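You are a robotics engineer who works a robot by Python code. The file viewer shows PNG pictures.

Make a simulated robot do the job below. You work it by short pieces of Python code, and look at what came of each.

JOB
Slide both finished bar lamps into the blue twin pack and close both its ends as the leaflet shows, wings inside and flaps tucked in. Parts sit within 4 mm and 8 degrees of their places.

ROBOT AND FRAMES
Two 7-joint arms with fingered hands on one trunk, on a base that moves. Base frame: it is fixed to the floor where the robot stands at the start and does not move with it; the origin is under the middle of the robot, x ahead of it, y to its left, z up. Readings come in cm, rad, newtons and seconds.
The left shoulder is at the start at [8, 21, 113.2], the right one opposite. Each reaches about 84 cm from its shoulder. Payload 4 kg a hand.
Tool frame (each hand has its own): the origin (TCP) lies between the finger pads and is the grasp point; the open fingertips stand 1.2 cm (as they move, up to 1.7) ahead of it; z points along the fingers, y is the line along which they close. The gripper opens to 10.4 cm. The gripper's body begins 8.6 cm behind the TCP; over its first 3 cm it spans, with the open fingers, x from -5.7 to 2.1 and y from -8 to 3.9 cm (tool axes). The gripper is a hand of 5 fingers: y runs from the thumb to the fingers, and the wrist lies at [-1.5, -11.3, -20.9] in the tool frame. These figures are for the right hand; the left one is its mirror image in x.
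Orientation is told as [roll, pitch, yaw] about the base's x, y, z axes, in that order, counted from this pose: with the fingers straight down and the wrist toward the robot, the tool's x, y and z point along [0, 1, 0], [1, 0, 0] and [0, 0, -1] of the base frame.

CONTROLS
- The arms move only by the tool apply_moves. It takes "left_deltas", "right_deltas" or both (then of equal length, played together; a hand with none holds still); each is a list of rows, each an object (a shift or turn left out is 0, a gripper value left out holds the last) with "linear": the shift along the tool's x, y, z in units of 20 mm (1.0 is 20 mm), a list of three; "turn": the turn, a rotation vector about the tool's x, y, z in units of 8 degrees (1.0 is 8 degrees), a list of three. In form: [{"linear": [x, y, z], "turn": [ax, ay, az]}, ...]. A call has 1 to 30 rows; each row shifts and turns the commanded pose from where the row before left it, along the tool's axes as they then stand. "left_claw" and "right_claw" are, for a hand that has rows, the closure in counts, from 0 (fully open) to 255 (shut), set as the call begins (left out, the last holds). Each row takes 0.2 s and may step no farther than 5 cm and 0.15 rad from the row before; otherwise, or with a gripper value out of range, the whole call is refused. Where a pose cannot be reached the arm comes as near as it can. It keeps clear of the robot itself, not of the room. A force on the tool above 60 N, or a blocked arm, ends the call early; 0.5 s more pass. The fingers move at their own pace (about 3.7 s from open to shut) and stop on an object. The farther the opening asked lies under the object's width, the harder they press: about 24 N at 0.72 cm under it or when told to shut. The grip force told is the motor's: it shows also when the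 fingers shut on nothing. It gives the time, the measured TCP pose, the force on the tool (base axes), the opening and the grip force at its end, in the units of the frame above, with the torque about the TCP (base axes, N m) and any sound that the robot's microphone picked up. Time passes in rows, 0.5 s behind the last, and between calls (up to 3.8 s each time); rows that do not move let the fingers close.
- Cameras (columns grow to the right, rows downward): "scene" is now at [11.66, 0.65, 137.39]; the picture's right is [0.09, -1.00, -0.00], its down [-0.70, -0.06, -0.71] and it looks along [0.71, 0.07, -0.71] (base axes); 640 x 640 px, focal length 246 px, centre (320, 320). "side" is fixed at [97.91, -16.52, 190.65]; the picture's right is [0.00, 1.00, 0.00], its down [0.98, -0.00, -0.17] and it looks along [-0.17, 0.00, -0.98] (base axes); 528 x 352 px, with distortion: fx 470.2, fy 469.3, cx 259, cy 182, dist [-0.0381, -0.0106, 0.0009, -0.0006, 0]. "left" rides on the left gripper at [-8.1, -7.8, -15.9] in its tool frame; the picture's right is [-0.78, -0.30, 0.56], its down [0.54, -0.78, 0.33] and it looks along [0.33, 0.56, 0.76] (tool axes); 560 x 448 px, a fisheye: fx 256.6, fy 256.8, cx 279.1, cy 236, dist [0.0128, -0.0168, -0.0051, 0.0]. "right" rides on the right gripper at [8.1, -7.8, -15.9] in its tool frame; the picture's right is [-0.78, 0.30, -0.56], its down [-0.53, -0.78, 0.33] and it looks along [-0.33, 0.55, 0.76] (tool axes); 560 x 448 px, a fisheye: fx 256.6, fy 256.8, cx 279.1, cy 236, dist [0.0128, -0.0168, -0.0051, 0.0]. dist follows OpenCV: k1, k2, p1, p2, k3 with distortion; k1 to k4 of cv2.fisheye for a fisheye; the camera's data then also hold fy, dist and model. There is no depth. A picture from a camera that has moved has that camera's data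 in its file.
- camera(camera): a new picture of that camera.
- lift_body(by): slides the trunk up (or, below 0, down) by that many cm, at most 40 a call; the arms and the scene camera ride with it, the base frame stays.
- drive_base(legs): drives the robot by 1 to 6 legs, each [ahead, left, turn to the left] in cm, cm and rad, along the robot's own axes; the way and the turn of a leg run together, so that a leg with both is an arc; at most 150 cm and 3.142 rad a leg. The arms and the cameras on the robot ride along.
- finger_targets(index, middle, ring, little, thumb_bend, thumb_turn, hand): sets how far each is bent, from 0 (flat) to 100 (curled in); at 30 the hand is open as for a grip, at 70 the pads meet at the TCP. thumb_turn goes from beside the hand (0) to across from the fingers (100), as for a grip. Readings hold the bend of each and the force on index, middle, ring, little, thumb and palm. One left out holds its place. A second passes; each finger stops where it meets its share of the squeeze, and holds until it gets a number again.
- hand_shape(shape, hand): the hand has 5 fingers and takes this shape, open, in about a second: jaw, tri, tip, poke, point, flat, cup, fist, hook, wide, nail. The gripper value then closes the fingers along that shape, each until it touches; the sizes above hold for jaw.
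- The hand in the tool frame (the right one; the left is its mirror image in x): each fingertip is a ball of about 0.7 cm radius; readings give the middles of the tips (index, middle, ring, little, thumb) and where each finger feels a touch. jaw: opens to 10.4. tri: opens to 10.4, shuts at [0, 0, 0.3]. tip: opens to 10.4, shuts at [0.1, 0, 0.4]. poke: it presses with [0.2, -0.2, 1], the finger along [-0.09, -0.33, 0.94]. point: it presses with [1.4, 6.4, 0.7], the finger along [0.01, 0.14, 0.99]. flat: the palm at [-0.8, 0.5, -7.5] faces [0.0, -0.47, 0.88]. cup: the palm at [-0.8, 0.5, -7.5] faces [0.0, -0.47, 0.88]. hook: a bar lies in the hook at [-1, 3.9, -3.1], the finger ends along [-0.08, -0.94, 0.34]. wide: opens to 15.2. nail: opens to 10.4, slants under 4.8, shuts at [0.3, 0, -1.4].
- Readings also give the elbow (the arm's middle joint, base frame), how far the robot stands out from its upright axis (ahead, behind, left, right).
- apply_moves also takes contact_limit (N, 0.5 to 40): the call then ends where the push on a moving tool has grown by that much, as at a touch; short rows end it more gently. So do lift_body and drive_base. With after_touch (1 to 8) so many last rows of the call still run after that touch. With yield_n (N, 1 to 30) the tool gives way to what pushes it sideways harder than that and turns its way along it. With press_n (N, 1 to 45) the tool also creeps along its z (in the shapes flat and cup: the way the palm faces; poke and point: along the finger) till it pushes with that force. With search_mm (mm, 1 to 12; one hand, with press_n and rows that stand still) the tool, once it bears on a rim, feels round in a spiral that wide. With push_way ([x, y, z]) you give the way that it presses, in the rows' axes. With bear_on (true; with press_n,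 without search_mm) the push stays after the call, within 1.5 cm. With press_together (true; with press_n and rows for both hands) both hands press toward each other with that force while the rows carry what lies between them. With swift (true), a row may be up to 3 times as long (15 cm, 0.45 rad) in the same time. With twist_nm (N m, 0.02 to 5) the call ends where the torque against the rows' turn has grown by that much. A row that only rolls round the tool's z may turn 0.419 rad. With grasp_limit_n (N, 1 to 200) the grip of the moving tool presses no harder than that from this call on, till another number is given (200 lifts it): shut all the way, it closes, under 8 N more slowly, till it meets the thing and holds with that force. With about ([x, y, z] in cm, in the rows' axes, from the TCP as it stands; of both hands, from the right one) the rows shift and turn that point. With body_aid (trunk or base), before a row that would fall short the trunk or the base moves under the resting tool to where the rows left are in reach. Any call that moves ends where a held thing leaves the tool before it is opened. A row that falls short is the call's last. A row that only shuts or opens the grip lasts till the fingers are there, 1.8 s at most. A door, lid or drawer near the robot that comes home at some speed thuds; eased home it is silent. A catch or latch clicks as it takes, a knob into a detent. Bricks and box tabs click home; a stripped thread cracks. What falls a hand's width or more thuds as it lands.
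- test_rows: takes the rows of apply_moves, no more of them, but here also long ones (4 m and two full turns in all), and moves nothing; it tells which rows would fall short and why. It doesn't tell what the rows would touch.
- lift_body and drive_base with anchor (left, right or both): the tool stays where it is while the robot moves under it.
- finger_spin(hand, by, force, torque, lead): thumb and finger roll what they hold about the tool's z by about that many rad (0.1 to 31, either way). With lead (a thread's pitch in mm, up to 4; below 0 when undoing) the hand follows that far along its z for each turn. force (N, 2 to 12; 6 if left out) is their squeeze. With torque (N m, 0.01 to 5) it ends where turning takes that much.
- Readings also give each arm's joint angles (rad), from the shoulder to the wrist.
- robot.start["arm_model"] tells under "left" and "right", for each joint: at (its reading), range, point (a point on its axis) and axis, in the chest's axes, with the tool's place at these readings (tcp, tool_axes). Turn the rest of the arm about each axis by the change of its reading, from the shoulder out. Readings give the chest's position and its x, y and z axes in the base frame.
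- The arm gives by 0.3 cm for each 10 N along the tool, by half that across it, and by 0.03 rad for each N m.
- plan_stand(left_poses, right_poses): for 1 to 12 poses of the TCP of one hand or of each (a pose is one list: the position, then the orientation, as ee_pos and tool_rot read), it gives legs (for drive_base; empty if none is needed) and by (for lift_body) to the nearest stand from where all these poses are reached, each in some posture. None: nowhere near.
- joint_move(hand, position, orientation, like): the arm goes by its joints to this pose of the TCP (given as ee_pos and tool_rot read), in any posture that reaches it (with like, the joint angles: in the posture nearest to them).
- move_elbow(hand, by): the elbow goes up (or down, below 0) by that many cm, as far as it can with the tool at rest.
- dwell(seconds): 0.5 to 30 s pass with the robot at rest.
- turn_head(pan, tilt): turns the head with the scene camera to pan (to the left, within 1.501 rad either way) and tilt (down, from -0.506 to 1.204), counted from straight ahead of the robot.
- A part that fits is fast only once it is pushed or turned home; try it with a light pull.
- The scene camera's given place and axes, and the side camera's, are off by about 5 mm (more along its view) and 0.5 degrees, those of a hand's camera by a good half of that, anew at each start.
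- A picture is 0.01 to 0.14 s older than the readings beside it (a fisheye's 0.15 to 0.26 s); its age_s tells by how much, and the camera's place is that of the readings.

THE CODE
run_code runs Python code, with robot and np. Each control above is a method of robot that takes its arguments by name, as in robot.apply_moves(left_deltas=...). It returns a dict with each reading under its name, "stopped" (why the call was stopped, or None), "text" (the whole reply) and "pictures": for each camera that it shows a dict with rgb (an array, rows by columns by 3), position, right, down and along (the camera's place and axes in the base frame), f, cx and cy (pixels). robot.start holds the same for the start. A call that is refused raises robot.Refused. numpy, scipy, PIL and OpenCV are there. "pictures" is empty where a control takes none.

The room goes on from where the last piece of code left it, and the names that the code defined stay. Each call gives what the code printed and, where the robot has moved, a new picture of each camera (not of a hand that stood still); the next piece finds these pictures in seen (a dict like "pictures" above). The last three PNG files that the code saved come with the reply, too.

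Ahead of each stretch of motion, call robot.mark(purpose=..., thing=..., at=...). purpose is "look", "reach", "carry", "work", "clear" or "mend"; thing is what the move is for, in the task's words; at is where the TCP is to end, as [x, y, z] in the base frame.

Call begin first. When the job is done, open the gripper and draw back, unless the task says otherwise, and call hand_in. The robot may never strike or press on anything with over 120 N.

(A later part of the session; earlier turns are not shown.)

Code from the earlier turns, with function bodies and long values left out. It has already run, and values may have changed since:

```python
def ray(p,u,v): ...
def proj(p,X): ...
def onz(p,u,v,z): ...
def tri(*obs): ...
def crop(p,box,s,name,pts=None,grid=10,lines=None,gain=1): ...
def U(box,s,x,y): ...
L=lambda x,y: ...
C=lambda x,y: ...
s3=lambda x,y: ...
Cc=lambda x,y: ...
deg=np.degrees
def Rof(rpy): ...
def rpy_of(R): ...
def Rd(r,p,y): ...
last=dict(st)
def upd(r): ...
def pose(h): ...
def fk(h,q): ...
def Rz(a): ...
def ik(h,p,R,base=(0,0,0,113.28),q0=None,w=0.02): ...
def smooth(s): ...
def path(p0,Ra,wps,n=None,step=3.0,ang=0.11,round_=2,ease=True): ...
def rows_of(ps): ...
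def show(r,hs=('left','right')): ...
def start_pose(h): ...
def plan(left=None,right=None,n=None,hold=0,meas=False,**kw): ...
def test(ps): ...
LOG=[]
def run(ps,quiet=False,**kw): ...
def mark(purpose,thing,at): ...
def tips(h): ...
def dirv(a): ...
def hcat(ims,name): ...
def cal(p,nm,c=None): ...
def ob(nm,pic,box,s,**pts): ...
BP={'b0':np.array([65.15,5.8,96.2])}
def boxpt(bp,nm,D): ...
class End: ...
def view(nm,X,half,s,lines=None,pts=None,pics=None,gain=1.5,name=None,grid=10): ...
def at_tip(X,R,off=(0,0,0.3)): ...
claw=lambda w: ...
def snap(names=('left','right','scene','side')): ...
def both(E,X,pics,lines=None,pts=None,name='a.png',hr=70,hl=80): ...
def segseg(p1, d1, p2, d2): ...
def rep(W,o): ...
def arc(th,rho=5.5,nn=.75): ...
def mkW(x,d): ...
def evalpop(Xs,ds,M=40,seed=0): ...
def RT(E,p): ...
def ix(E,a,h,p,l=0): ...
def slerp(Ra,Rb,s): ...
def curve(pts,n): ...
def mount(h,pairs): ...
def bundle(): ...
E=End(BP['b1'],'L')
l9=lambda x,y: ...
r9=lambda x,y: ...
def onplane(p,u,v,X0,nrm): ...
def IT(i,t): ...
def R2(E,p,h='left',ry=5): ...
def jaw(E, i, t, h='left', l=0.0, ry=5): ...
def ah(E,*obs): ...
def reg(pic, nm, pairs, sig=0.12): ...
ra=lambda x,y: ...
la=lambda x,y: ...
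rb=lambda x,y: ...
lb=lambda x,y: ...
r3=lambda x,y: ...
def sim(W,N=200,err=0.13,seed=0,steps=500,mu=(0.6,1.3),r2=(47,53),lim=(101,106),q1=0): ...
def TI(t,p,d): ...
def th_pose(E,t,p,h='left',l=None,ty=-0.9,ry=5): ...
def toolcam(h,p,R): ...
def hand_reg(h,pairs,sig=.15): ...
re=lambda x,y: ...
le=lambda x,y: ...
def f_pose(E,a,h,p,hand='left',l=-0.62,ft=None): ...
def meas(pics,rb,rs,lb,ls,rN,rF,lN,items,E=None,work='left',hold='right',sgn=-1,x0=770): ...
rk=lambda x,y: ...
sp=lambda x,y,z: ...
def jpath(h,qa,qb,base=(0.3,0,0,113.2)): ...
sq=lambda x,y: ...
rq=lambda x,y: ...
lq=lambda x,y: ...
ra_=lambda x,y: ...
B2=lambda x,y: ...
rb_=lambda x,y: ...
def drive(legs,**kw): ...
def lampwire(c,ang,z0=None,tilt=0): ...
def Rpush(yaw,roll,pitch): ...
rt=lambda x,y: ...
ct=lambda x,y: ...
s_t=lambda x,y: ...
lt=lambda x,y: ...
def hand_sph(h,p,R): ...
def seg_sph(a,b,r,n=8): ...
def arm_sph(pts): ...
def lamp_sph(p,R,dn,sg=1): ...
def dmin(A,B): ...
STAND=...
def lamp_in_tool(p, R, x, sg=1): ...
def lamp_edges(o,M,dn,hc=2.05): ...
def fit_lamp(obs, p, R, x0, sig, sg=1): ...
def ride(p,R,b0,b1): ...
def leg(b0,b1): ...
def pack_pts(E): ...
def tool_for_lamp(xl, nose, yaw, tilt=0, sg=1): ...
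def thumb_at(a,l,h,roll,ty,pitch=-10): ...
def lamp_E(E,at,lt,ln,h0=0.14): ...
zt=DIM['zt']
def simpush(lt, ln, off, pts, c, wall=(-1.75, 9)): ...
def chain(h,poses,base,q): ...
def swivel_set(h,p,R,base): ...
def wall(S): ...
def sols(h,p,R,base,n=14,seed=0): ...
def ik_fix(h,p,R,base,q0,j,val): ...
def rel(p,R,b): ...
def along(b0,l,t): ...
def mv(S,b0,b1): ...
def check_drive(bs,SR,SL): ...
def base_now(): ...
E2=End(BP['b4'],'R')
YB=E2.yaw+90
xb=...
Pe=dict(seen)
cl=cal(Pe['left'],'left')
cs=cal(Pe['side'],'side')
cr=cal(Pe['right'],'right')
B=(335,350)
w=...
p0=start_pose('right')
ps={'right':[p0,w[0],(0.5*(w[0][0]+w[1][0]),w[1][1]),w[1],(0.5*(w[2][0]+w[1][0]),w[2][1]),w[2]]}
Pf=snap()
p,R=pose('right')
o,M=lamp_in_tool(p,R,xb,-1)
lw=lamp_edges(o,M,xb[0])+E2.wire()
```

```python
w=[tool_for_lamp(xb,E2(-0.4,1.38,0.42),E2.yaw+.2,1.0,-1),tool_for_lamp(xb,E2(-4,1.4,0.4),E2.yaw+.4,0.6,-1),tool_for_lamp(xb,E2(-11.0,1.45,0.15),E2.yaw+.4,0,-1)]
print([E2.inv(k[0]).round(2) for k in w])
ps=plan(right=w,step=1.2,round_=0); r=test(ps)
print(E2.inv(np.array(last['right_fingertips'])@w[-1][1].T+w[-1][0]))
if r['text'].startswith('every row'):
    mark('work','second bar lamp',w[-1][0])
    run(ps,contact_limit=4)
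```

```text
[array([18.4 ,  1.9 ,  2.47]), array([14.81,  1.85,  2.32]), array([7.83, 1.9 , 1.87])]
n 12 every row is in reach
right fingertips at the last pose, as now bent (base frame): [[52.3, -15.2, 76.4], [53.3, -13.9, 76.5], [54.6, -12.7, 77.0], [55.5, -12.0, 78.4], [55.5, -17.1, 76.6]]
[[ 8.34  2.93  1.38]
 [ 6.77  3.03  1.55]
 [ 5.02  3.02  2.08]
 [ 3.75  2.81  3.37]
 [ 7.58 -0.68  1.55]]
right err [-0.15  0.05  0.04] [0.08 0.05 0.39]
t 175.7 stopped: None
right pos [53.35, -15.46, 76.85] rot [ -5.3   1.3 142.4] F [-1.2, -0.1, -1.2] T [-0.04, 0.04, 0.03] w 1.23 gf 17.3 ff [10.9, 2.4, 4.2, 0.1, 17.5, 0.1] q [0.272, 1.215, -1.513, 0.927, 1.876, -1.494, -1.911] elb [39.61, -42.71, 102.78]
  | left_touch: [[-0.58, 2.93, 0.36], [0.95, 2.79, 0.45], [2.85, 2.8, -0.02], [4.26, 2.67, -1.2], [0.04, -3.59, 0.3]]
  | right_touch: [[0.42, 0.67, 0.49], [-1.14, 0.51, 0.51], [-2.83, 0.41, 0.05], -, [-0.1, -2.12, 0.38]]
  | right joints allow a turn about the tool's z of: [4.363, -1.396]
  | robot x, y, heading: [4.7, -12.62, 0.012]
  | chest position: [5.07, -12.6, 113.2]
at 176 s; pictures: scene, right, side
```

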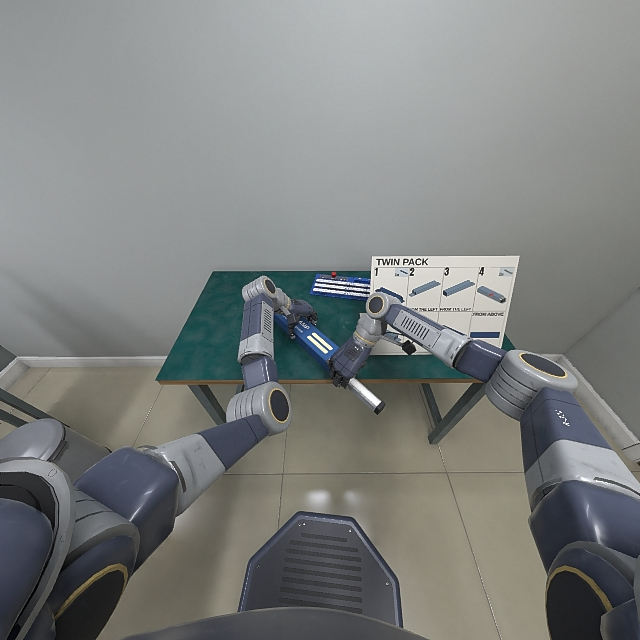

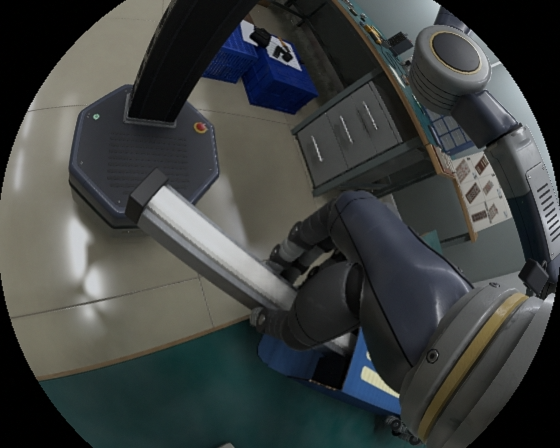

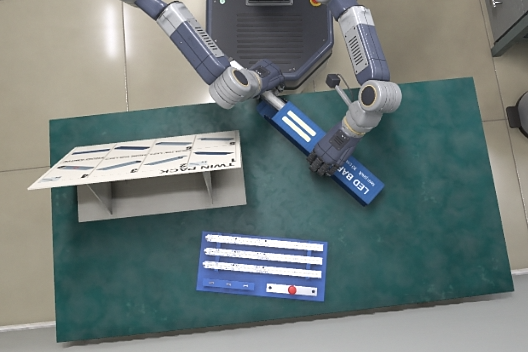

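```python
p,R=start_pose('right'); e=E2.inv(p)
def thumbB(a,l,h,roll,ty=-2.95,pitch=-10,E=None):
    E=E or E2; return at_tip(E(a,l,h),Rpush(E.yaw+90,roll,pitch),(0,ty,0.28))
p1=E2(e[0],e[1]-0.45,e[2]-0.08)
head=[(p,R),(E2(e[0],e[1],e[2]-0.1),R),(E2(e[0],e[1]-0.1,e[2]-0.1),R)]
w=[(E2(12,1.4,2.0),Rpush(YB+3,-7,0)),(E2(19.3,1.4,2.2),Rpush(YB,-10,-4)),thumbB(21.8,-0.8,1.8,-12,pitch=-8),thumbB(21.3,1.35,1.7,-13)]
ps={'right':head+path(p1,R,w,step=2.2,round_=1)}
print(np.array([E2.inv(k[0]+k[1]@[0,-2.95,.28]) for k in ps['right']]).round(1).T)
r=test(ps)
if r['text'].startswith('every row'):
    mark('reach','black cap of the second bar lamp',w[-1][0])
    run(ps,right_claw=claw(4.2))
    print(last['right_fingertips'])
```

```text
[[ 7.5  7.5  7.5  7.5  9.  10.7 12.7 14.8 17.  19.1 20.7 21.4 21.3]
 [-1.  -1.  -1.1 -1.5 -1.5 -1.5 -1.5 -1.5 -1.5 -1.4 -0.9  0.1  1.4]
 [ 1.7  1.6  1.6  1.6  1.6  1.7  1.7  1.7  1.7  1.8  1.7  1.7  1.7]]
n 12 every row is in reach
right fingertips at the last pose, as now bent (base frame): [[41.2, -23.3, 77.1], [42.3, -22.2, 77.3], [43.7, -21.1, 78.1], [44.8, -20.8, 79.6], [44.4, -25.3, 76.6]]
right err [-0.13  0.02  0.24] [-0.06  0.13  0.05]
t 178.6 stopped: None
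right pos [42.28, -23.77, 77.65] rot [-13.1  -9.8 138.6] F [-0.2, 0.4, 0.2] T [0.0, 0.0, 0.01] w 4.29 gf 0.0 ff [0.1, 0.0, 0.0, 0.0, 0.0, 0.0] q [0.908, 1.051, -1.646, 1.485, 1.902, -1.471, -1.936] elb [27.77, -55.12, 98.52]
  | left_touch: [[-0.6, 2.83, 0.36], [1.16, 2.76, 0.36], [2.73, 2.73, 0.05], [4.27, 2.69, -1.23], [0.0, -3.62, 0.33]]
  | right joints allow a turn about the tool's z of: [4.363, -1.745]
  | robot x, y, heading: [4.7, -12.62, 0.012]
  | chest position: [5.13, -12.69, 113.28]
[[0.73, 2.85, 0.34], [-1.16, 2.75, 0.38], [-2.8, 2.94, 0.02], [-4.3, 3.13, -1.19], [-0.02, -3.06, 0.26]]
at 179 s; pictures: scene, right, side
```

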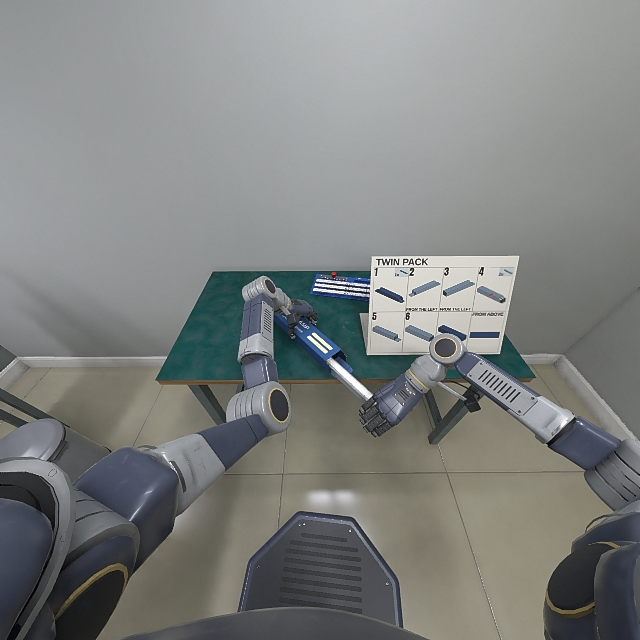

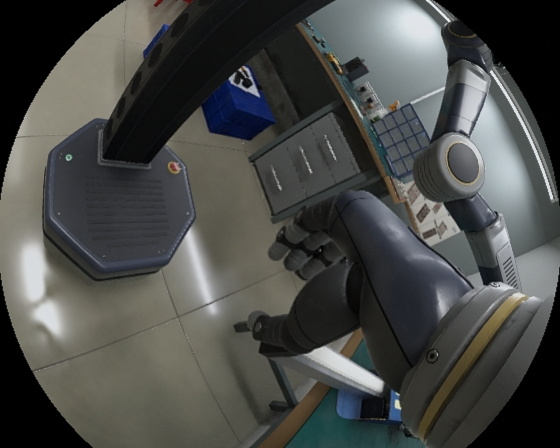

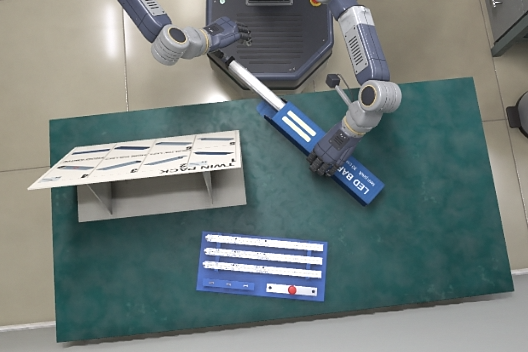

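```python
print(E.o,E.yaw)
for i,r in enumerate(LOG):
    if r['t']>86: break
    p=np.array(r['left_ee_pos']); R=Rof(r['left_tool_rot']); T=E.inv(np.array(r['left_fingertips'])@R.T+p)
    rr=deg(np.array(r['left_tool_rot'])); rr[2]-=E.yaw
    print(i,r['t'],r['left_shape'],'w',r['left_gripper_width'],'rpy',rr.round(0),'I',T[0].round(2),'M',T[1].round(2),'T',T[4].round(2),'ff',r['left_finger forces'][:5],r['left_bend'],(r['stopped'] or '')[:18])
```

```text
[52.21 16.77 74.94] -45.76606966038013
0 5.1 jaw w 10.36 rpy [-45.  -0.  92.] I [ 6.85  5.31 12.25] M [ 7.96  5.33 11.02] T [ 6.9  -6.36 11.87] ff [0.1, 0.0, 0.1, 0.0, 0.0] [30.0, 30.0, 30.0, 30.0, 30.0, 97.0] 
1 6.6 jaw w 10.36 rpy [-45.  -0.  92.] I [ 6.89  5.33 12.28] M [ 7.99  5.35 11.05] T [ 6.93 -6.34 11.9 ] ff [0.1, 0.1, 0.0, 0.0, 0.1] [30.0, 30.0, 30.0, 30.0, 30.0, 97.0] 
2 8.9 jaw w 10.36 rpy [-45.  -0.  92.] I [ 6.88  5.32 12.27] M [ 7.98  5.34 11.04] T [ 6.93 -6.35 11.89] ff [0.1, 0.1, 0.0, 0.0, 0.0] [30.0, 30.0, 30.0, 30.0, 30.0, 97.0] 
3 11.5 jaw w 10.36 rpy [-45.  -0.  92.] I [ 6.88  5.32 12.28] M [ 7.98  5.34 11.05] T [ 6.93 -6.35 11.9 ] ff [0.0, 0.0, 0.0, 0.1, 0.0] [30.0, 30.0, 30.0, 30.0, 30.0, 97.0] 
4 14.8 tip w 8.25 rpy [-45.  -0.  90.] I [1.6  4.41 2.04] M [ 5.79 -0.77  4.99] T [ 1.66 -5.23  2.16] ff [0.1, 0.0, 0.1, 0.0, 0.0] [38.0, 93.0, 95.0, 96.0, 39.0, 98.0] 
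5 18.1 tip w 2.15 rpy [-45.  -0.  90.] I [1.58 1.5  2.2 ] M [ 6.12 -0.54  5.33] T [ 1.68 -1.85  2.18] ff [0.4, 0.0, 0.0, 0.1, 0.5] [63.0, 95.0, 97.0, 98.0, 62.0, 100.0] 
6 19.8 tip w 1.76 rpy [-45.  -0.  90.] I [0.33 1.49 2.19] M [ 4.68 -0.68  5.3 ] T [ 0.43 -2.04  2.14] ff [0.5, 0.1, 0.0, 0.1, 0.7] [62.0, 94.0, 96.0, 97.0, 63.0, 100.0] 
7 20.8 tip w 1.96 rpy [-45.  -0.  90.] I [3.24 1.5  2.18] M [ 7.42 -0.7   5.2 ] T [ 3.29 -2.19  2.31] ff [0.0, 0.1, 0.0, 0.0, 0.0] [61.0, 93.0, 95.0, 96.0, 62.0, 100.0] stopped in row 3 (
8 26.4 tip w 0.83 rpy [ -0. -70.   1.] I [ 5.5  -0.7  -1.07] M [10.92  0.24 -0.81] T [ 6.44 -0.63 -3.16] ff [2.4, 0.0, 0.0, 0.1, 0.0] [67.0, 93.0, 95.0, 96.0, 67.0, 100.0] 
9 29.1 tip w 0.72 rpy [ -0. -60.   1.] I [ 3.82 -0.1   3.85] M [9.17 0.82 5.15] T [ 5.15 -0.03  1.91] ff [0.0, 0.0, 0.0, 0.0, 1.0] [64.0, 93.0, 95.0, 96.0, 66.0, 100.0] 
10 30.5 tip w 1.07 rpy [ -0. -60.   1.] I [ 3.47 -0.23  3.91] M [8.76 0.79 5.18] T [ 4.77 -0.19  2.01] ff [0.0, 0.0, 0.0, 0.0, 3.0] [67.0, 93.0, 95.0, 96.0, 66.0, 100.0] 
11 31.7 tip w 0.86 rpy [ -5. -58.  -0.] I [ 4.37 -1.02  3.36] M [9.53 0.49 4.68] T [ 5.62 -0.79  1.41] ff [0.0, 0.1, 0.1, 0.0, 0.2] [67.0, 93.0, 95.0, 96.0, 67.0, 100.0] 
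12 35.4 jaw w 3.21 rpy [ -5. -58.  -0.] I [ 2.55 -1.65  2.79] M [ 2.37 -0.01  2.6 ] T [ 5.01 -1.13 -1.17] ff [0.1, 0.0, 0.1, 0.0, 0.1] [58.0, 58.0, 58.0, 58.0, 57.0, 100.0] 
13 36.8 jaw w 3.21 rpy [ -5. -58.   0.] I [ 0.59 -1.76  2.77] M [ 0.44 -0.15  2.72] T [ 2.89 -1.21 -1.1 ] ff [0.4, 2.4, 0.3, 0.0, 0.0] [58.0, 59.0, 58.0, 58.0, 57.0, 100.0] 
14 38.1 jaw w 1.28 rpy [ -5. -52.   0.] I [ 1.07 -1.54  2.66] M [0.79 0.04 2.67] T [ 2.06 -1.1   1.52] ff [0.9, 2.0, 0.0, 0.0, 2.2] [71.0, 68.0, 69.0, 69.0, 65.0, 100.0] 
15 40.4 jaw w 1.01 rpy [ -5. -52.   0.] I [ 1.46 -1.69  3.96] M [1.37 0.12 4.05] T [ 3.1  -1.    1.86] ff [0.0, 0.1, 0.1, 0.1, 0.6] [66.0, 66.0, 66.0, 66.0, 66.0, 100.0] stopped in row 4 (
16 43.8 fingers w 3.86 rpy [ -5. -65.  -0.] I [-0.87 -1.83  7.95] M [-1.06 -0.18  7.94] T [ 1.32 -1.18  3.24] ff [0.0, 0.0, 0.0, 0.1, 0.5] [46.0, 46.0, 46.0, 46.0, 64.0, 100.0] 
17 48.3 fingers w 2.16 rpy [ -5. -71.  -0.] I [-0.01 -1.89  6.94] M [-0.16 -0.22  6.91] T [ 1.42 -1.16  3.69] ff [0.0, 0.0, 0.1, 0.0, 0.4] [59.0, 60.0, 59.0, 46.0, 63.0, 100.0] 
18 51.5 fingers w 0.97 rpy [ -5. -60.  -0.] I [ 0.77 -1.81  5.25] M [ 0.59 -0.14  5.41] T [ 2.07 -1.16  3.26] ff [0.0, 2.2, 0.0, 0.1, 0.1] [70.0, 68.0, 70.0, 46.0, 63.0, 100.0] stopped in row 4 (
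19 52.6 fingers w 0.96 rpy [ -5. -63.   0.] I [ 1.56 -1.72  5.36] M [ 1.55 -0.05  5.19] T [ 2.77 -1.07  3.32] ff [0.1, 0.4, 0.1, 0.1, 0.0] [70.0, 70.0, 70.0, 46.0, 63.0, 100.0] 
20 54.4 fingers w 0.96 rpy [ -5. -56.  -0.] I [ 1.35 -1.79  5.25] M [ 1.31 -0.17  5.34] T [ 2.79 -1.13  3.37] ff [0.0, 1.2, 0.0, 0.1, 0.0] [70.0, 70.0, 70.0, 46.0, 63.0, 100.0] 
21 55.6 fingers w 0.96 rpy [ -5. -51.  -0.] I [ 1.37 -1.69  4.68] M [ 1.31 -0.07  4.76] T [ 2.97 -1.04  2.93] ff [0.0, 1.0, 0.0, 0.1, 0.1] [70.0, 70.0, 70.0, 46.0, 63.0, 100.0] 
22 57.3 fingers w 1.17 rpy [ -5. -58.   0.] I [ 0.12 -1.84  5.56] M [ 0.18 -0.07  5.43] T [ 1.64 -1.45  3.34] ff [0.0, 0.1, 0.0, 0.0, 4.7] [70.0, 70.0, 70.0, 46.0, 63.0, 100.0] 
23 59.0 fingers w 0.99 rpy [ -4. -63.  -0.] I [ 0.99 -1.8   4.69] M [ 0.99 -0.16  4.61] T [ 2.11 -1.14  2.62] ff [0.3, 1.1, 0.0, 0.0, 0.0] [70.0, 70.0, 70.0, 46.0, 63.0, 100.0] 
24 60.1 fingers w 1.03 rpy [ -5. -75.   0.] I [ 0.72 -1.71  4.84] M [0.59 0.01 4.96] T [ 1.48 -1.17  2.52] ff [1.2, 0.9, 0.1, 0.0, 2.8] [69.0, 70.0, 70.0, 46.0, 63.0, 100.0] 
25 62.0 fingers w 0.95 rpy [ -5. -66.   1.] I [-0.18 -1.82  5.82] M [ 0.04 -0.01  5.43] T [ 0.85 -1.23  3.67] ff [0.0, 2.0, 0.1, 0.0, 0.6] [70.0, 71.0, 70.0, 46.0, 63.0, 100.0] stopped in row 6 (
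26 65.4 fingers w 3.16 rpy [ -5. -65.   1.] I [-1.9  -1.65  7.64] M [-1.94 -0.    7.55] T [ 0.05 -0.95  3.5 ] ff [0.0, 0.0, 0.0, 0.1, 2.6] [55.0, 55.0, 54.0, 46.0, 62.0, 100.0] stopped in row 8 (
27 66.6 fingers w 2.98 rpy [ -5. -52.  -0.] I [ 1.12 -1.78  8.63] M [ 0.99 -0.06  8.65] T [ 3.82 -1.18  5.15] ff [0.0, 0.0, 0.1, 0.0, 0.1] [55.0, 54.0, 54.0, 46.0, 63.0, 100.0] 
28 70.5 jaw w 9.4 rpy [  0. -40.  37.] I [ 8.35  8.26 19.32] M [ 9.6   9.61 19.19] T [15.51  3.58 12.15] ff [0.0, 0.1, 0.1, 0.1, 0.0] [33.0, 34.0, 33.0, 33.0, 34.0, 98.0] 
29 76.5 jaw w 9.4 rpy [ -0. -40.  38.] I [-0.26 18.14 19.21] M [ 0.99 19.48 19.08] T [ 6.9  13.42 12.06] ff [0.0, 0.0, 0.0, 0.0, 0.1] [33.0, 34.0, 33.0, 33.0, 34.0, 98.0] 
30 79.1 jaw w 9.4 rpy [ -0. -40.  38.] I [-0.26 18.14 19.21] M [ 0.99 19.48 19.08] T [ 6.9  13.42 12.06] ff [0.0, 0.0, 0.0, 0.0, 0.0] [33.0, 34.0, 33.0, 33.0, 34.0, 98.0] 
31 84.0 jaw w 9.4 rpy [ -0. -40.  38.] I [-0.27 18.13 19.22] M [ 0.99 19.47 19.09] T [ 6.89 13.41 12.07] ff [0.1, 0.0, 0.0, 0.1, 0.0] [33.0, 34.0, 33.0, 33.0, 34.0, 98.0]
at 179 s; pictures: none, as the robot has not moved
```

```python
Pg=snap()
lw=lamp_E(E2,19.3,1.25,1.45)+E2.wire()
hcat([view('right',E2(10,1.5,2),(90,70),6,lines=lw,pts=tips('right'),pics=Pg,gain=2),view('side',E2(10,1,2),45,8,lines=lw,pts=tips('right'),pics=Pg)],'a.png')
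view('left',E2(4,0.5,2.5),(65,60),7,lines=lw,pics=Pg,gain=1.0,name='b.png')
print(E2.inv(tips('right')))
```

```text
right box (248, 299, 428, 439) s 6
side box (208, 39, 298, 129) s 8
left box (425, 82, 555, 202) s 7
[[22.31  7.18  2.71]
 [20.45  7.09  3.07]
 [18.94  7.21  3.81]
 [17.75  7.19  5.34]
 [21.36  1.34  1.94]]
at 179 s; pictures: a.png, b.png
```

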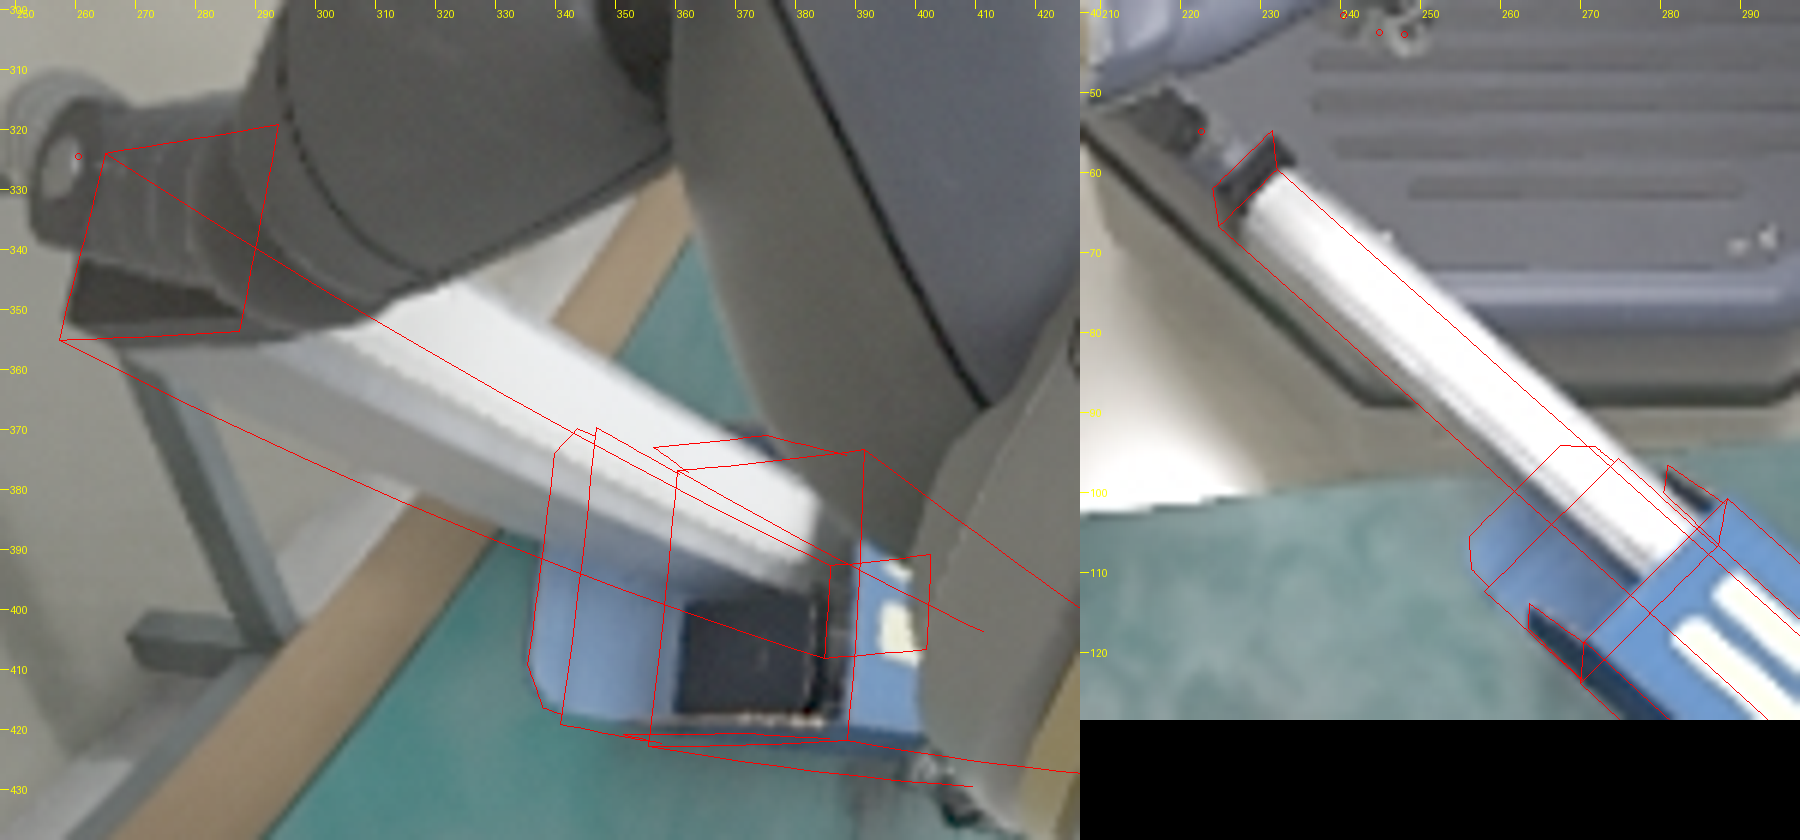

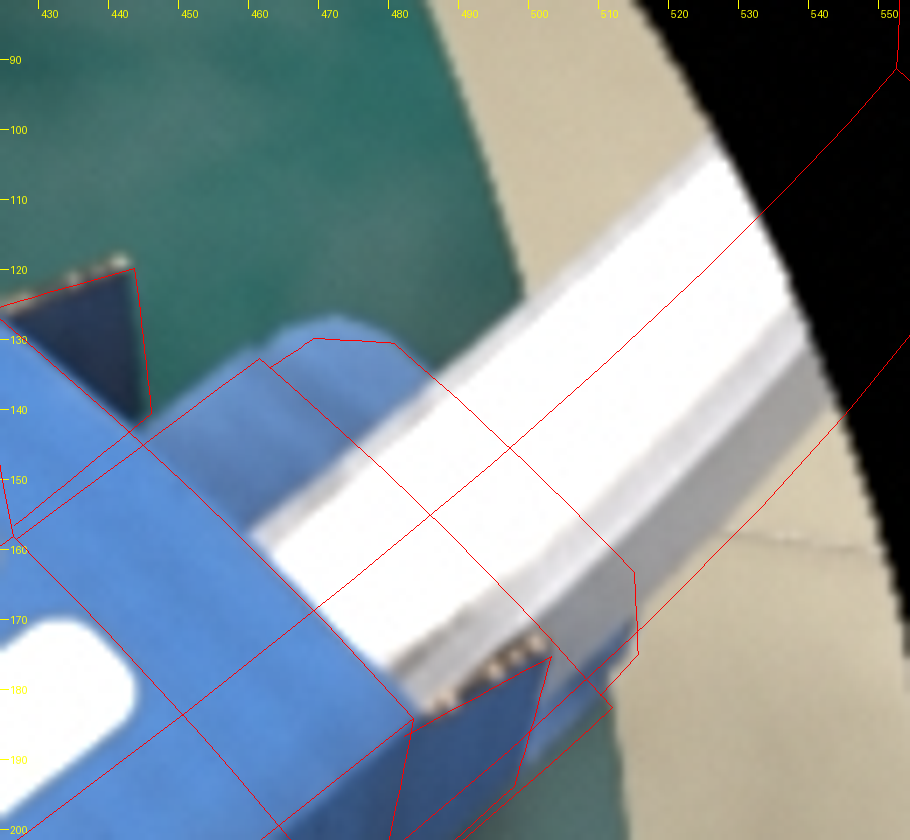

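```python
pl,Rl=start_pose('left'); sh=dirv(46.6)*-6.0
w=[thumbB(19.9,1.15,1.6,-15,-3.05),thumbB(10.3,1.1,1.55,-25,-3.05)]
Rr_=path(*start_pose('right'),w,n=14,round_=1); Ll_=path(pl,Rl,[(pl+sh,Rl)],n=11); Ll_=[Ll_[0]]*3+Ll_
ps={'left':Ll_,'right':Rr_}; r=test(ps)
print(min(dmin(hand_sph('right',*a),hand_sph('left',*b)) for a,b in zip(Rr_,Ll_)))
if r['text'].startswith('every row'):
    mark('work','second bar lamp',w[-1][0])
    run(ps)
    print(E2.inv(tips('right')))
```

```text
n 14 every row is in reach
left fingertips at the last pose, as now bent (base frame): [[68.4, -7.4, 77.2], [69.7, -6.3, 77.2], [70.8, -5.1, 77.6], [71.8, -3.9, 78.8], [63.6, -1.8, 77.3]]
right fingertips at the last pose, as now bent (base frame): [[47.5, -14.5, 77.0], [48.6, -13.4, 77.8], [49.5, -12.4, 78.9], [50.1, -11.8, 80.6], [52.3, -17.8, 76.5]]
9.57211920531106
left err [-0.06 -0.    0.09] [-0.08 -0.16  0.09]
right err [ 0.03 -0.17 -0.04] [0.03 0.05 0.1 ]
t 182.5 stopped: None
left pos [66.47, -4.68, 77.63] rot [  0.1  -0.2 -44.8] F [0.0, 0.9, -1.3] T [0.0, 0.04, -0.05] w 5.8 gf 9.7 ff [5.1, 1.8, 1.8, 1.2, 10.0, 0.0] q [-0.454, 0.81, 0.684, 1.108, 0.04, -1.379, -0.956] elb [30.64, -1.69, 91.23]
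right pos [50.04, -16.23, 77.18] rot [-25.3  -9.1 140.7] F [-1.0, -0.5, -0.5] T [0.02, -0.02, 0.01] w 4.26 gf 0.1 ff [0.1, 0.0, 0.0, 0.0, 0.4, 0.0] q [0.63, 1.018, -1.492, 1.234, 1.932, -1.351, -2.11] elb [32.43, -49.94, 97.09]
  | left_touch: [[-0.46, 2.91, 0.44], [1.03, 2.8, 0.39], [2.75, 2.73, 0.0], [4.17, 2.65, -1.19], [0.0, -3.61, 0.29]]
  | right_touch: [-, -, -, -, [-0.56, -3.12, 1.1]]
  | left joints allow a turn about the tool's z of: [1.047, -2.269]
  | right joints allow a turn about the tool's z of: [1.396, -1.571]
  | robot x, y, heading: [4.7, -12.62, 0.012]
  | chest position: [5.21, -12.78, 113.07]
[[11.48  6.77  2.08]
 [ 9.74  6.69  2.83]
 [ 8.42  6.81  3.87]
 [ 7.57  6.79  5.61]
 [10.42  1.15  1.53]]
at 183 s; pictures: scene, right, left, side
```

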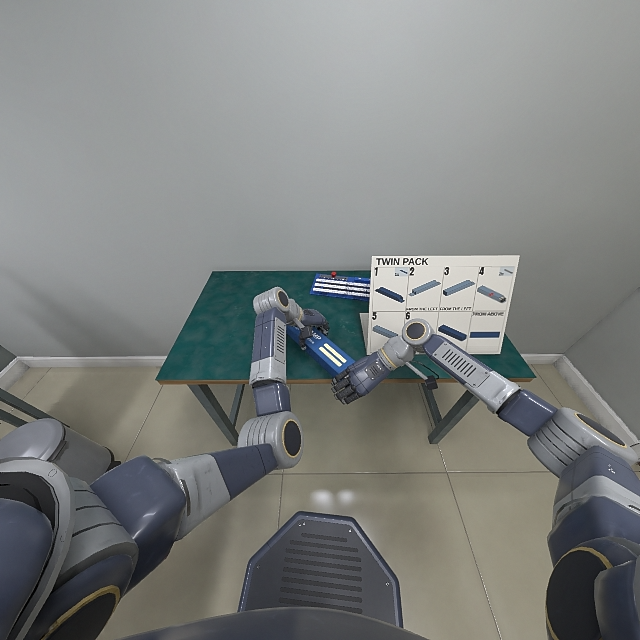

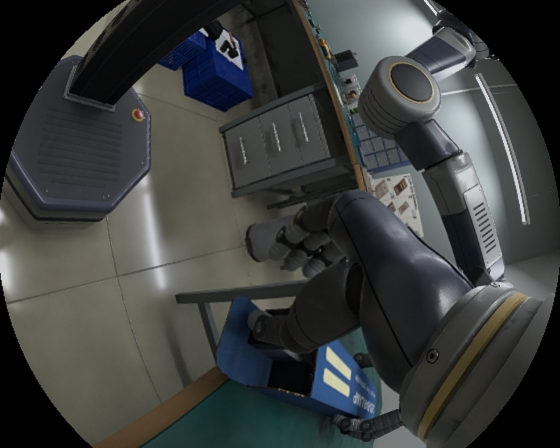

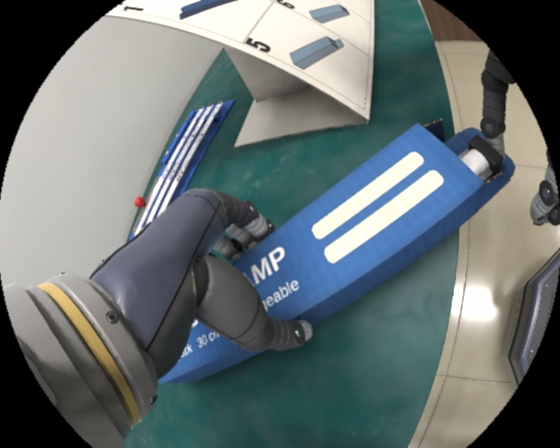

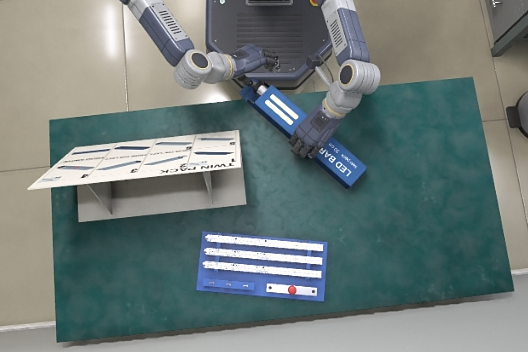

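```python
Ph=dict(seen)
BP['b5']=np.array([71.12+sh[0],0.17+sh[1],46.65]); E3=End(BP['b5'],'R')
lw=lamp_E(E3,3.6,1.55,1.55)[4:8]+lamp_E(E3,-0.65,-1.55,-1.55)[4:8]+E3.wire()
hcat([view('right',E3(2,0,2),(70,65),7,lines=lw,pts=tips('right'),pics=Ph,gain=2.3),view('left',E3(2.5,0.5,2.5),(60,55),7,lines=lw,pics=Ph,gain=1.0)],'a.png')
hcat([view('right',E3(2,0,2),(70,65),7,pics=Ph,gain=2.8),view('side',E3(-12,0,2),75,5,lines=lw,pics=Ph)],'b.png')
```

```text
right box (206, 286, 346, 416) s 7
left box (415, 96, 535, 206) s 7
right box (206, 286, 346, 416) s 7
side box (221, 53, 371, 203) s 5
at 183 s; pictures: a.png, b.png
```

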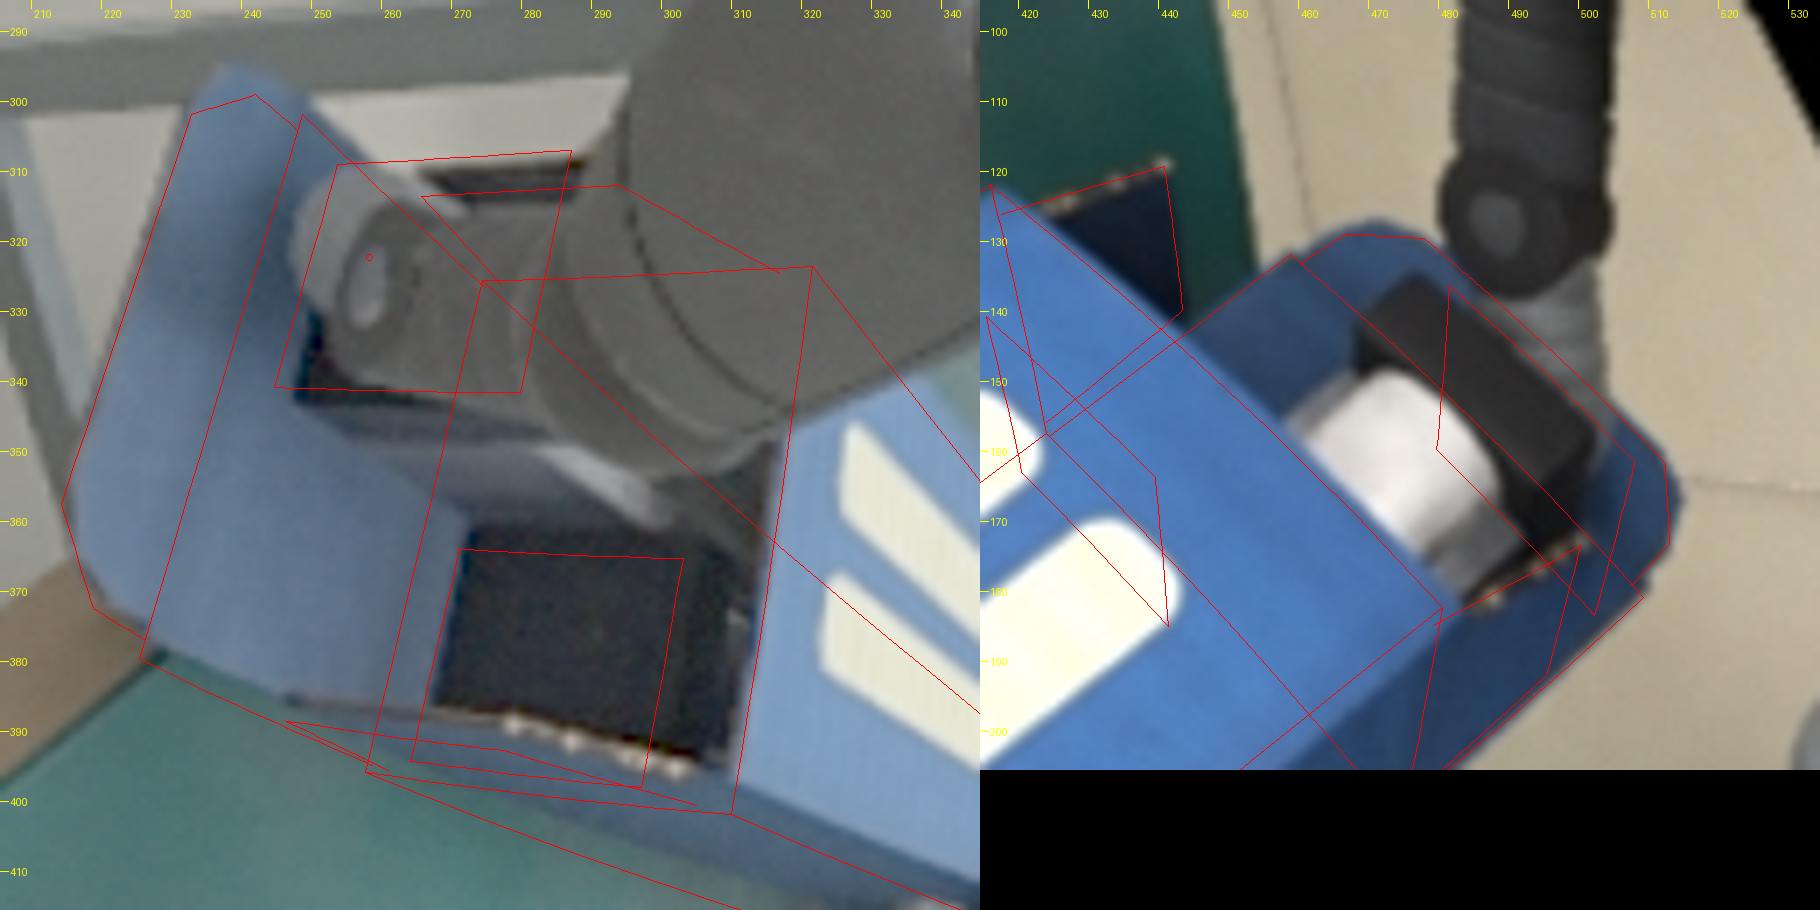

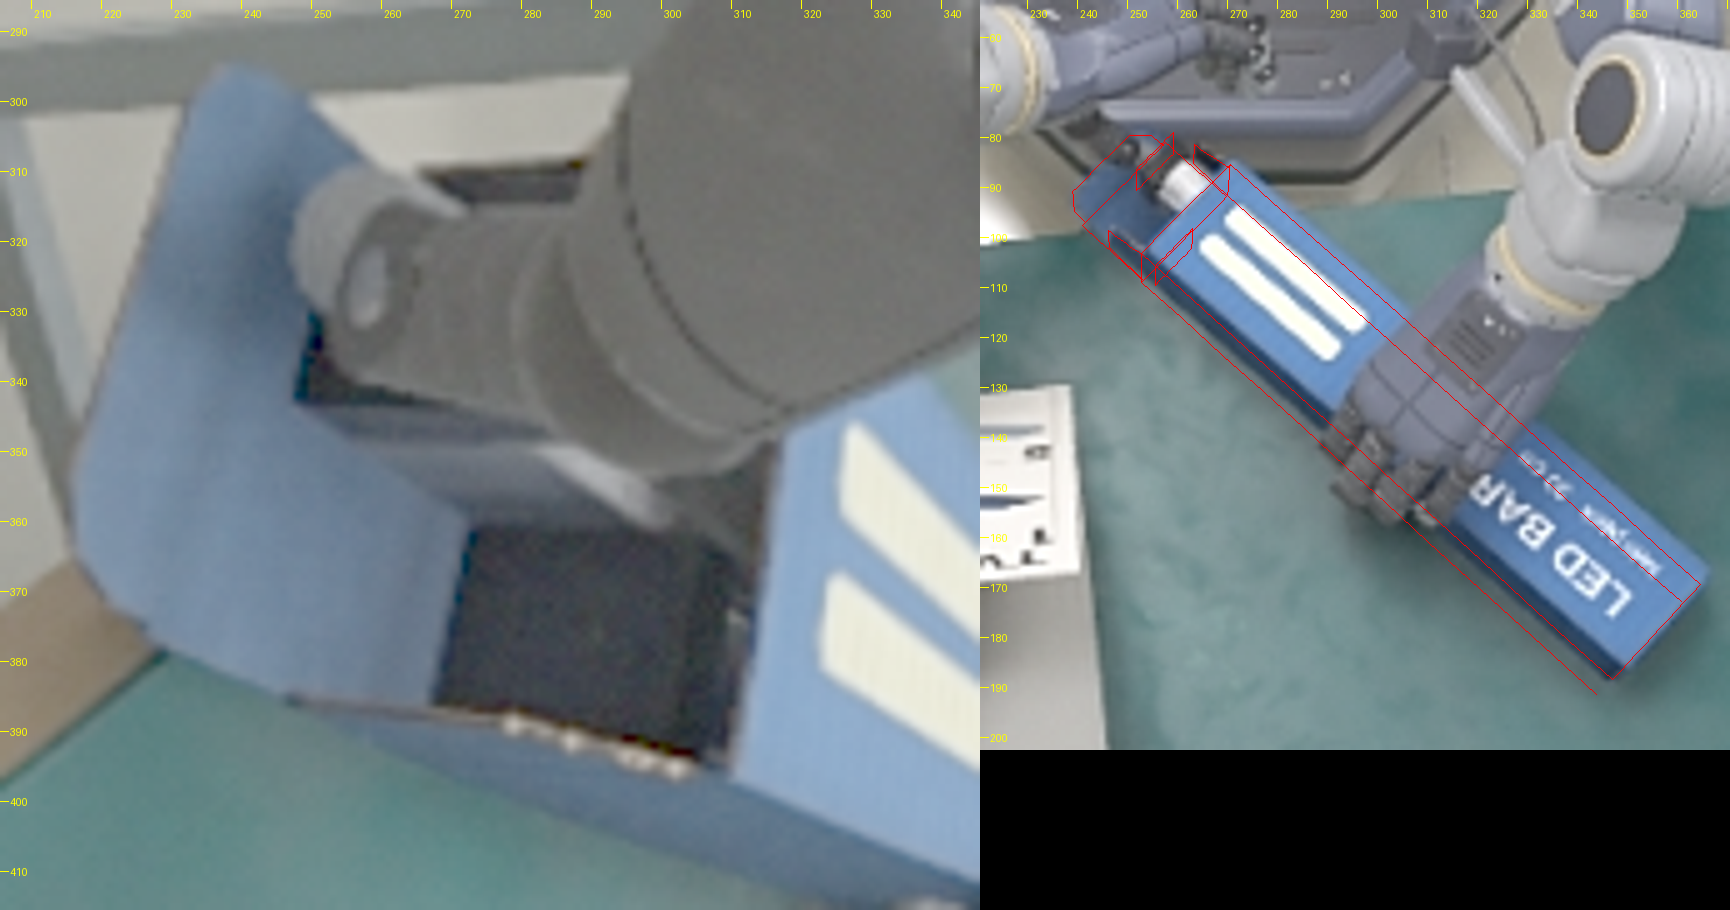

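```python
cl=cal(Ph['left'],'left'); cs=cal(Ph['side'],'side'); cr=cal(Ph['right'],'right')
B=(415,96)
for nm,xy,h in (('mouth TL',(1468-980,612),4.44),('mouth TR',(1000-980,185),4.44),('wingL',(1588-980,540),3.04),('wingR',(1170-980,163),3.04),('B TR',(1417-980,271),3.08),('B TL',(1602-980,435),3.08),('flapL',(1652-980,592),.1),('flapR',(1300-980,250),.1)):
    print('left',nm,E3.inv(onz(cl,*U(B,7,*xy),zt+h)).round(2))
B=(206,286)
for nm,xy,h in (('mouth TR',(730,778),4.44),('mouth T',(780,440),4.44),('wingR top',(508,722),3.04),('wingR bot',(285,700),.48),('A BL',(470,530),.13),('A B',(432,700),.13),('A TL',(692,535),3.08),('B BR',(293,403),.13),('flapR',(143,633),.1),('flapL',(312,97),.1)):
    print('right',nm,E3.inv(onz(cr,*U(B,7,*xy),zt+h)).round(2))
B=(221,53)
for nm,xy,h in (('mouth TL',(1233-980,160),4.44),('end TL',(1710-980,572),4.44),('end TR',(1622-980,672),4.44)):
    print('side',nm,E3.inv(onz(cs,*U(B,5,*xy),zt+h)).round(2))
p,R=pose('right'); print('touch',E3.inv(p+R@[-0.56,-3.12,1.1]),E3.inv(tips('right')[4]))
```

```text
left mouth TL [0.16 3.42 4.44]
left mouth TR [ 0.07 -3.17  4.44]
left wingL [2.5  3.18 3.04]
left wingR [ 2.46 -3.16  3.04]
left B TR [ 3.46 -0.2   3.08]
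left B TL [3.55 2.49 3.08]
left flapL [4.47 3.17 0.1 ]
left flapR [ 4.49 -3.09  0.1 ]
right mouth TR [ 0.19 -2.88  4.44]
right mouth T [0.26 0.96 4.44]
right wingR top [ 2.43 -2.88  3.04]
right wingR bot [ 2.48 -2.96  0.48]
right A BL [-0.8   0.13  0.13]
right A B [-0.82 -2.1   0.13]
right A TL [-0.8   0.17  3.08]
right B BR [3.21 0.16 0.13]
right flapR [ 4.44 -2.89  0.1 ]
right flapL [4.31 3.39 0.1 ]
side mouth TL [0.04 3.5  4.44]
side end TL [-31.28   4.02   4.44]
side end TR [-31.42  -2.64   4.44]
touch [3.54 1.18 1.  ] [4.41 1.31 1.53]
at 183 s; pictures: none, as the robot has not moved
```

```python
c=np.r_[BP['b5'][:2],0]+E3.a*0.1+E3.l*0.45
BP['b6']=np.array([c[0],c[1],47.5]); E3=End(BP['b6'],'R')
p,R=start_pose('right'); t0=E3.inv(p+R@[0,-3.05,.28]); print(t0)
w=[thumbB(t0[0]-1.5,t0[1]+0.33,1.6,-28,-3.05,E=E3),thumbB(t0[0]-4.0,t0[1]+0.35,1.65,-32,-3.05,E=E3)]
ps=plan(right=w,step=0.8); r=test(ps)
print(dmin(hand_sph('right',*w[-1]),hand_sph('left',*pose('left'))),dmin(hand_sph('right',*w[-1]),STAND))
if r['text'].startswith('every row'):
    mark('work','second bar lamp',w[-1][0])
    run(ps,contact_limit=4)
    print(E3.inv(tips('right')))
    Pi=snap()
    lw=lamp_E(E3,-0.7,1.55,1.55)[4:8]+lamp_E(E3,-0.8,-1.55,-1.55)[4:8]+E3.wire()
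    hcat([view('right',E3(2,0,2),(70,65),7,lines=lw,pts=tips('right'),pics=Pi,gain=2.5),view('left',E3(2.5,0.5,2.5),(60,55),7,lines=E3.wire(),pics=Pi,gain=1.0)],'a.png')
```

```text
[4.18 1.1  1.55]
n 6 every row is in reach
right fingertips at the last pose, as now bent (base frame): [[49.9, -11.5, 77.0], [50.8, -10.4, 77.9], [51.6, -9.5, 79.2], [52.0, -9.0, 81.0], [54.7, -14.5, 76.6]]
7.4213765125708075 9.794874644004933
right err [ 0.07 -0.04  0.01] [-0.35  0.14 -0.12]
t 184.4 stopped: None
right pos [52.42, -13.02, 77.28] rot [-32.   -8.4 142.7] F [0.1, -0.6, 0.3] T [-0.02, 0.02, -0.04] w 4.28 gf 0.1 ff [0.0, 0.1, 0.0, 0.0, 0.4, 0.0] q [0.539, 0.99, -1.421, 1.148, 1.939, -1.311, -2.229] elb [33.72, -47.87, 96.45]
  | left_touch: [[-0.66, 2.89, 0.49], [1.01, 2.74, 0.43], [2.76, 2.65, 0.01], [4.2, 2.71, -1.18], [0.01, -3.66, 0.28]]
  | right_touch: [-, -, -, -, [-0.59, -3.18, 1.13]]
  | right joints allow a turn about the tool's z of: [1.571, -1.571]
  | robot x, y, heading: [4.7, -12.62, 0.012]
  | chest position: [5.23, -12.76, 113.07]
[[ 1.29  7.2   2.09]
 [-0.35  7.1   3.03]
 [-1.54  7.23  4.22]
 [-2.18  7.21  6.05]
 [ 0.19  1.57  1.68]]
right box (177, 266, 317, 396) s 7
left box (417, 97, 537, 207) s 7
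at 184 s; pictures: scene, right, side, a.png
```

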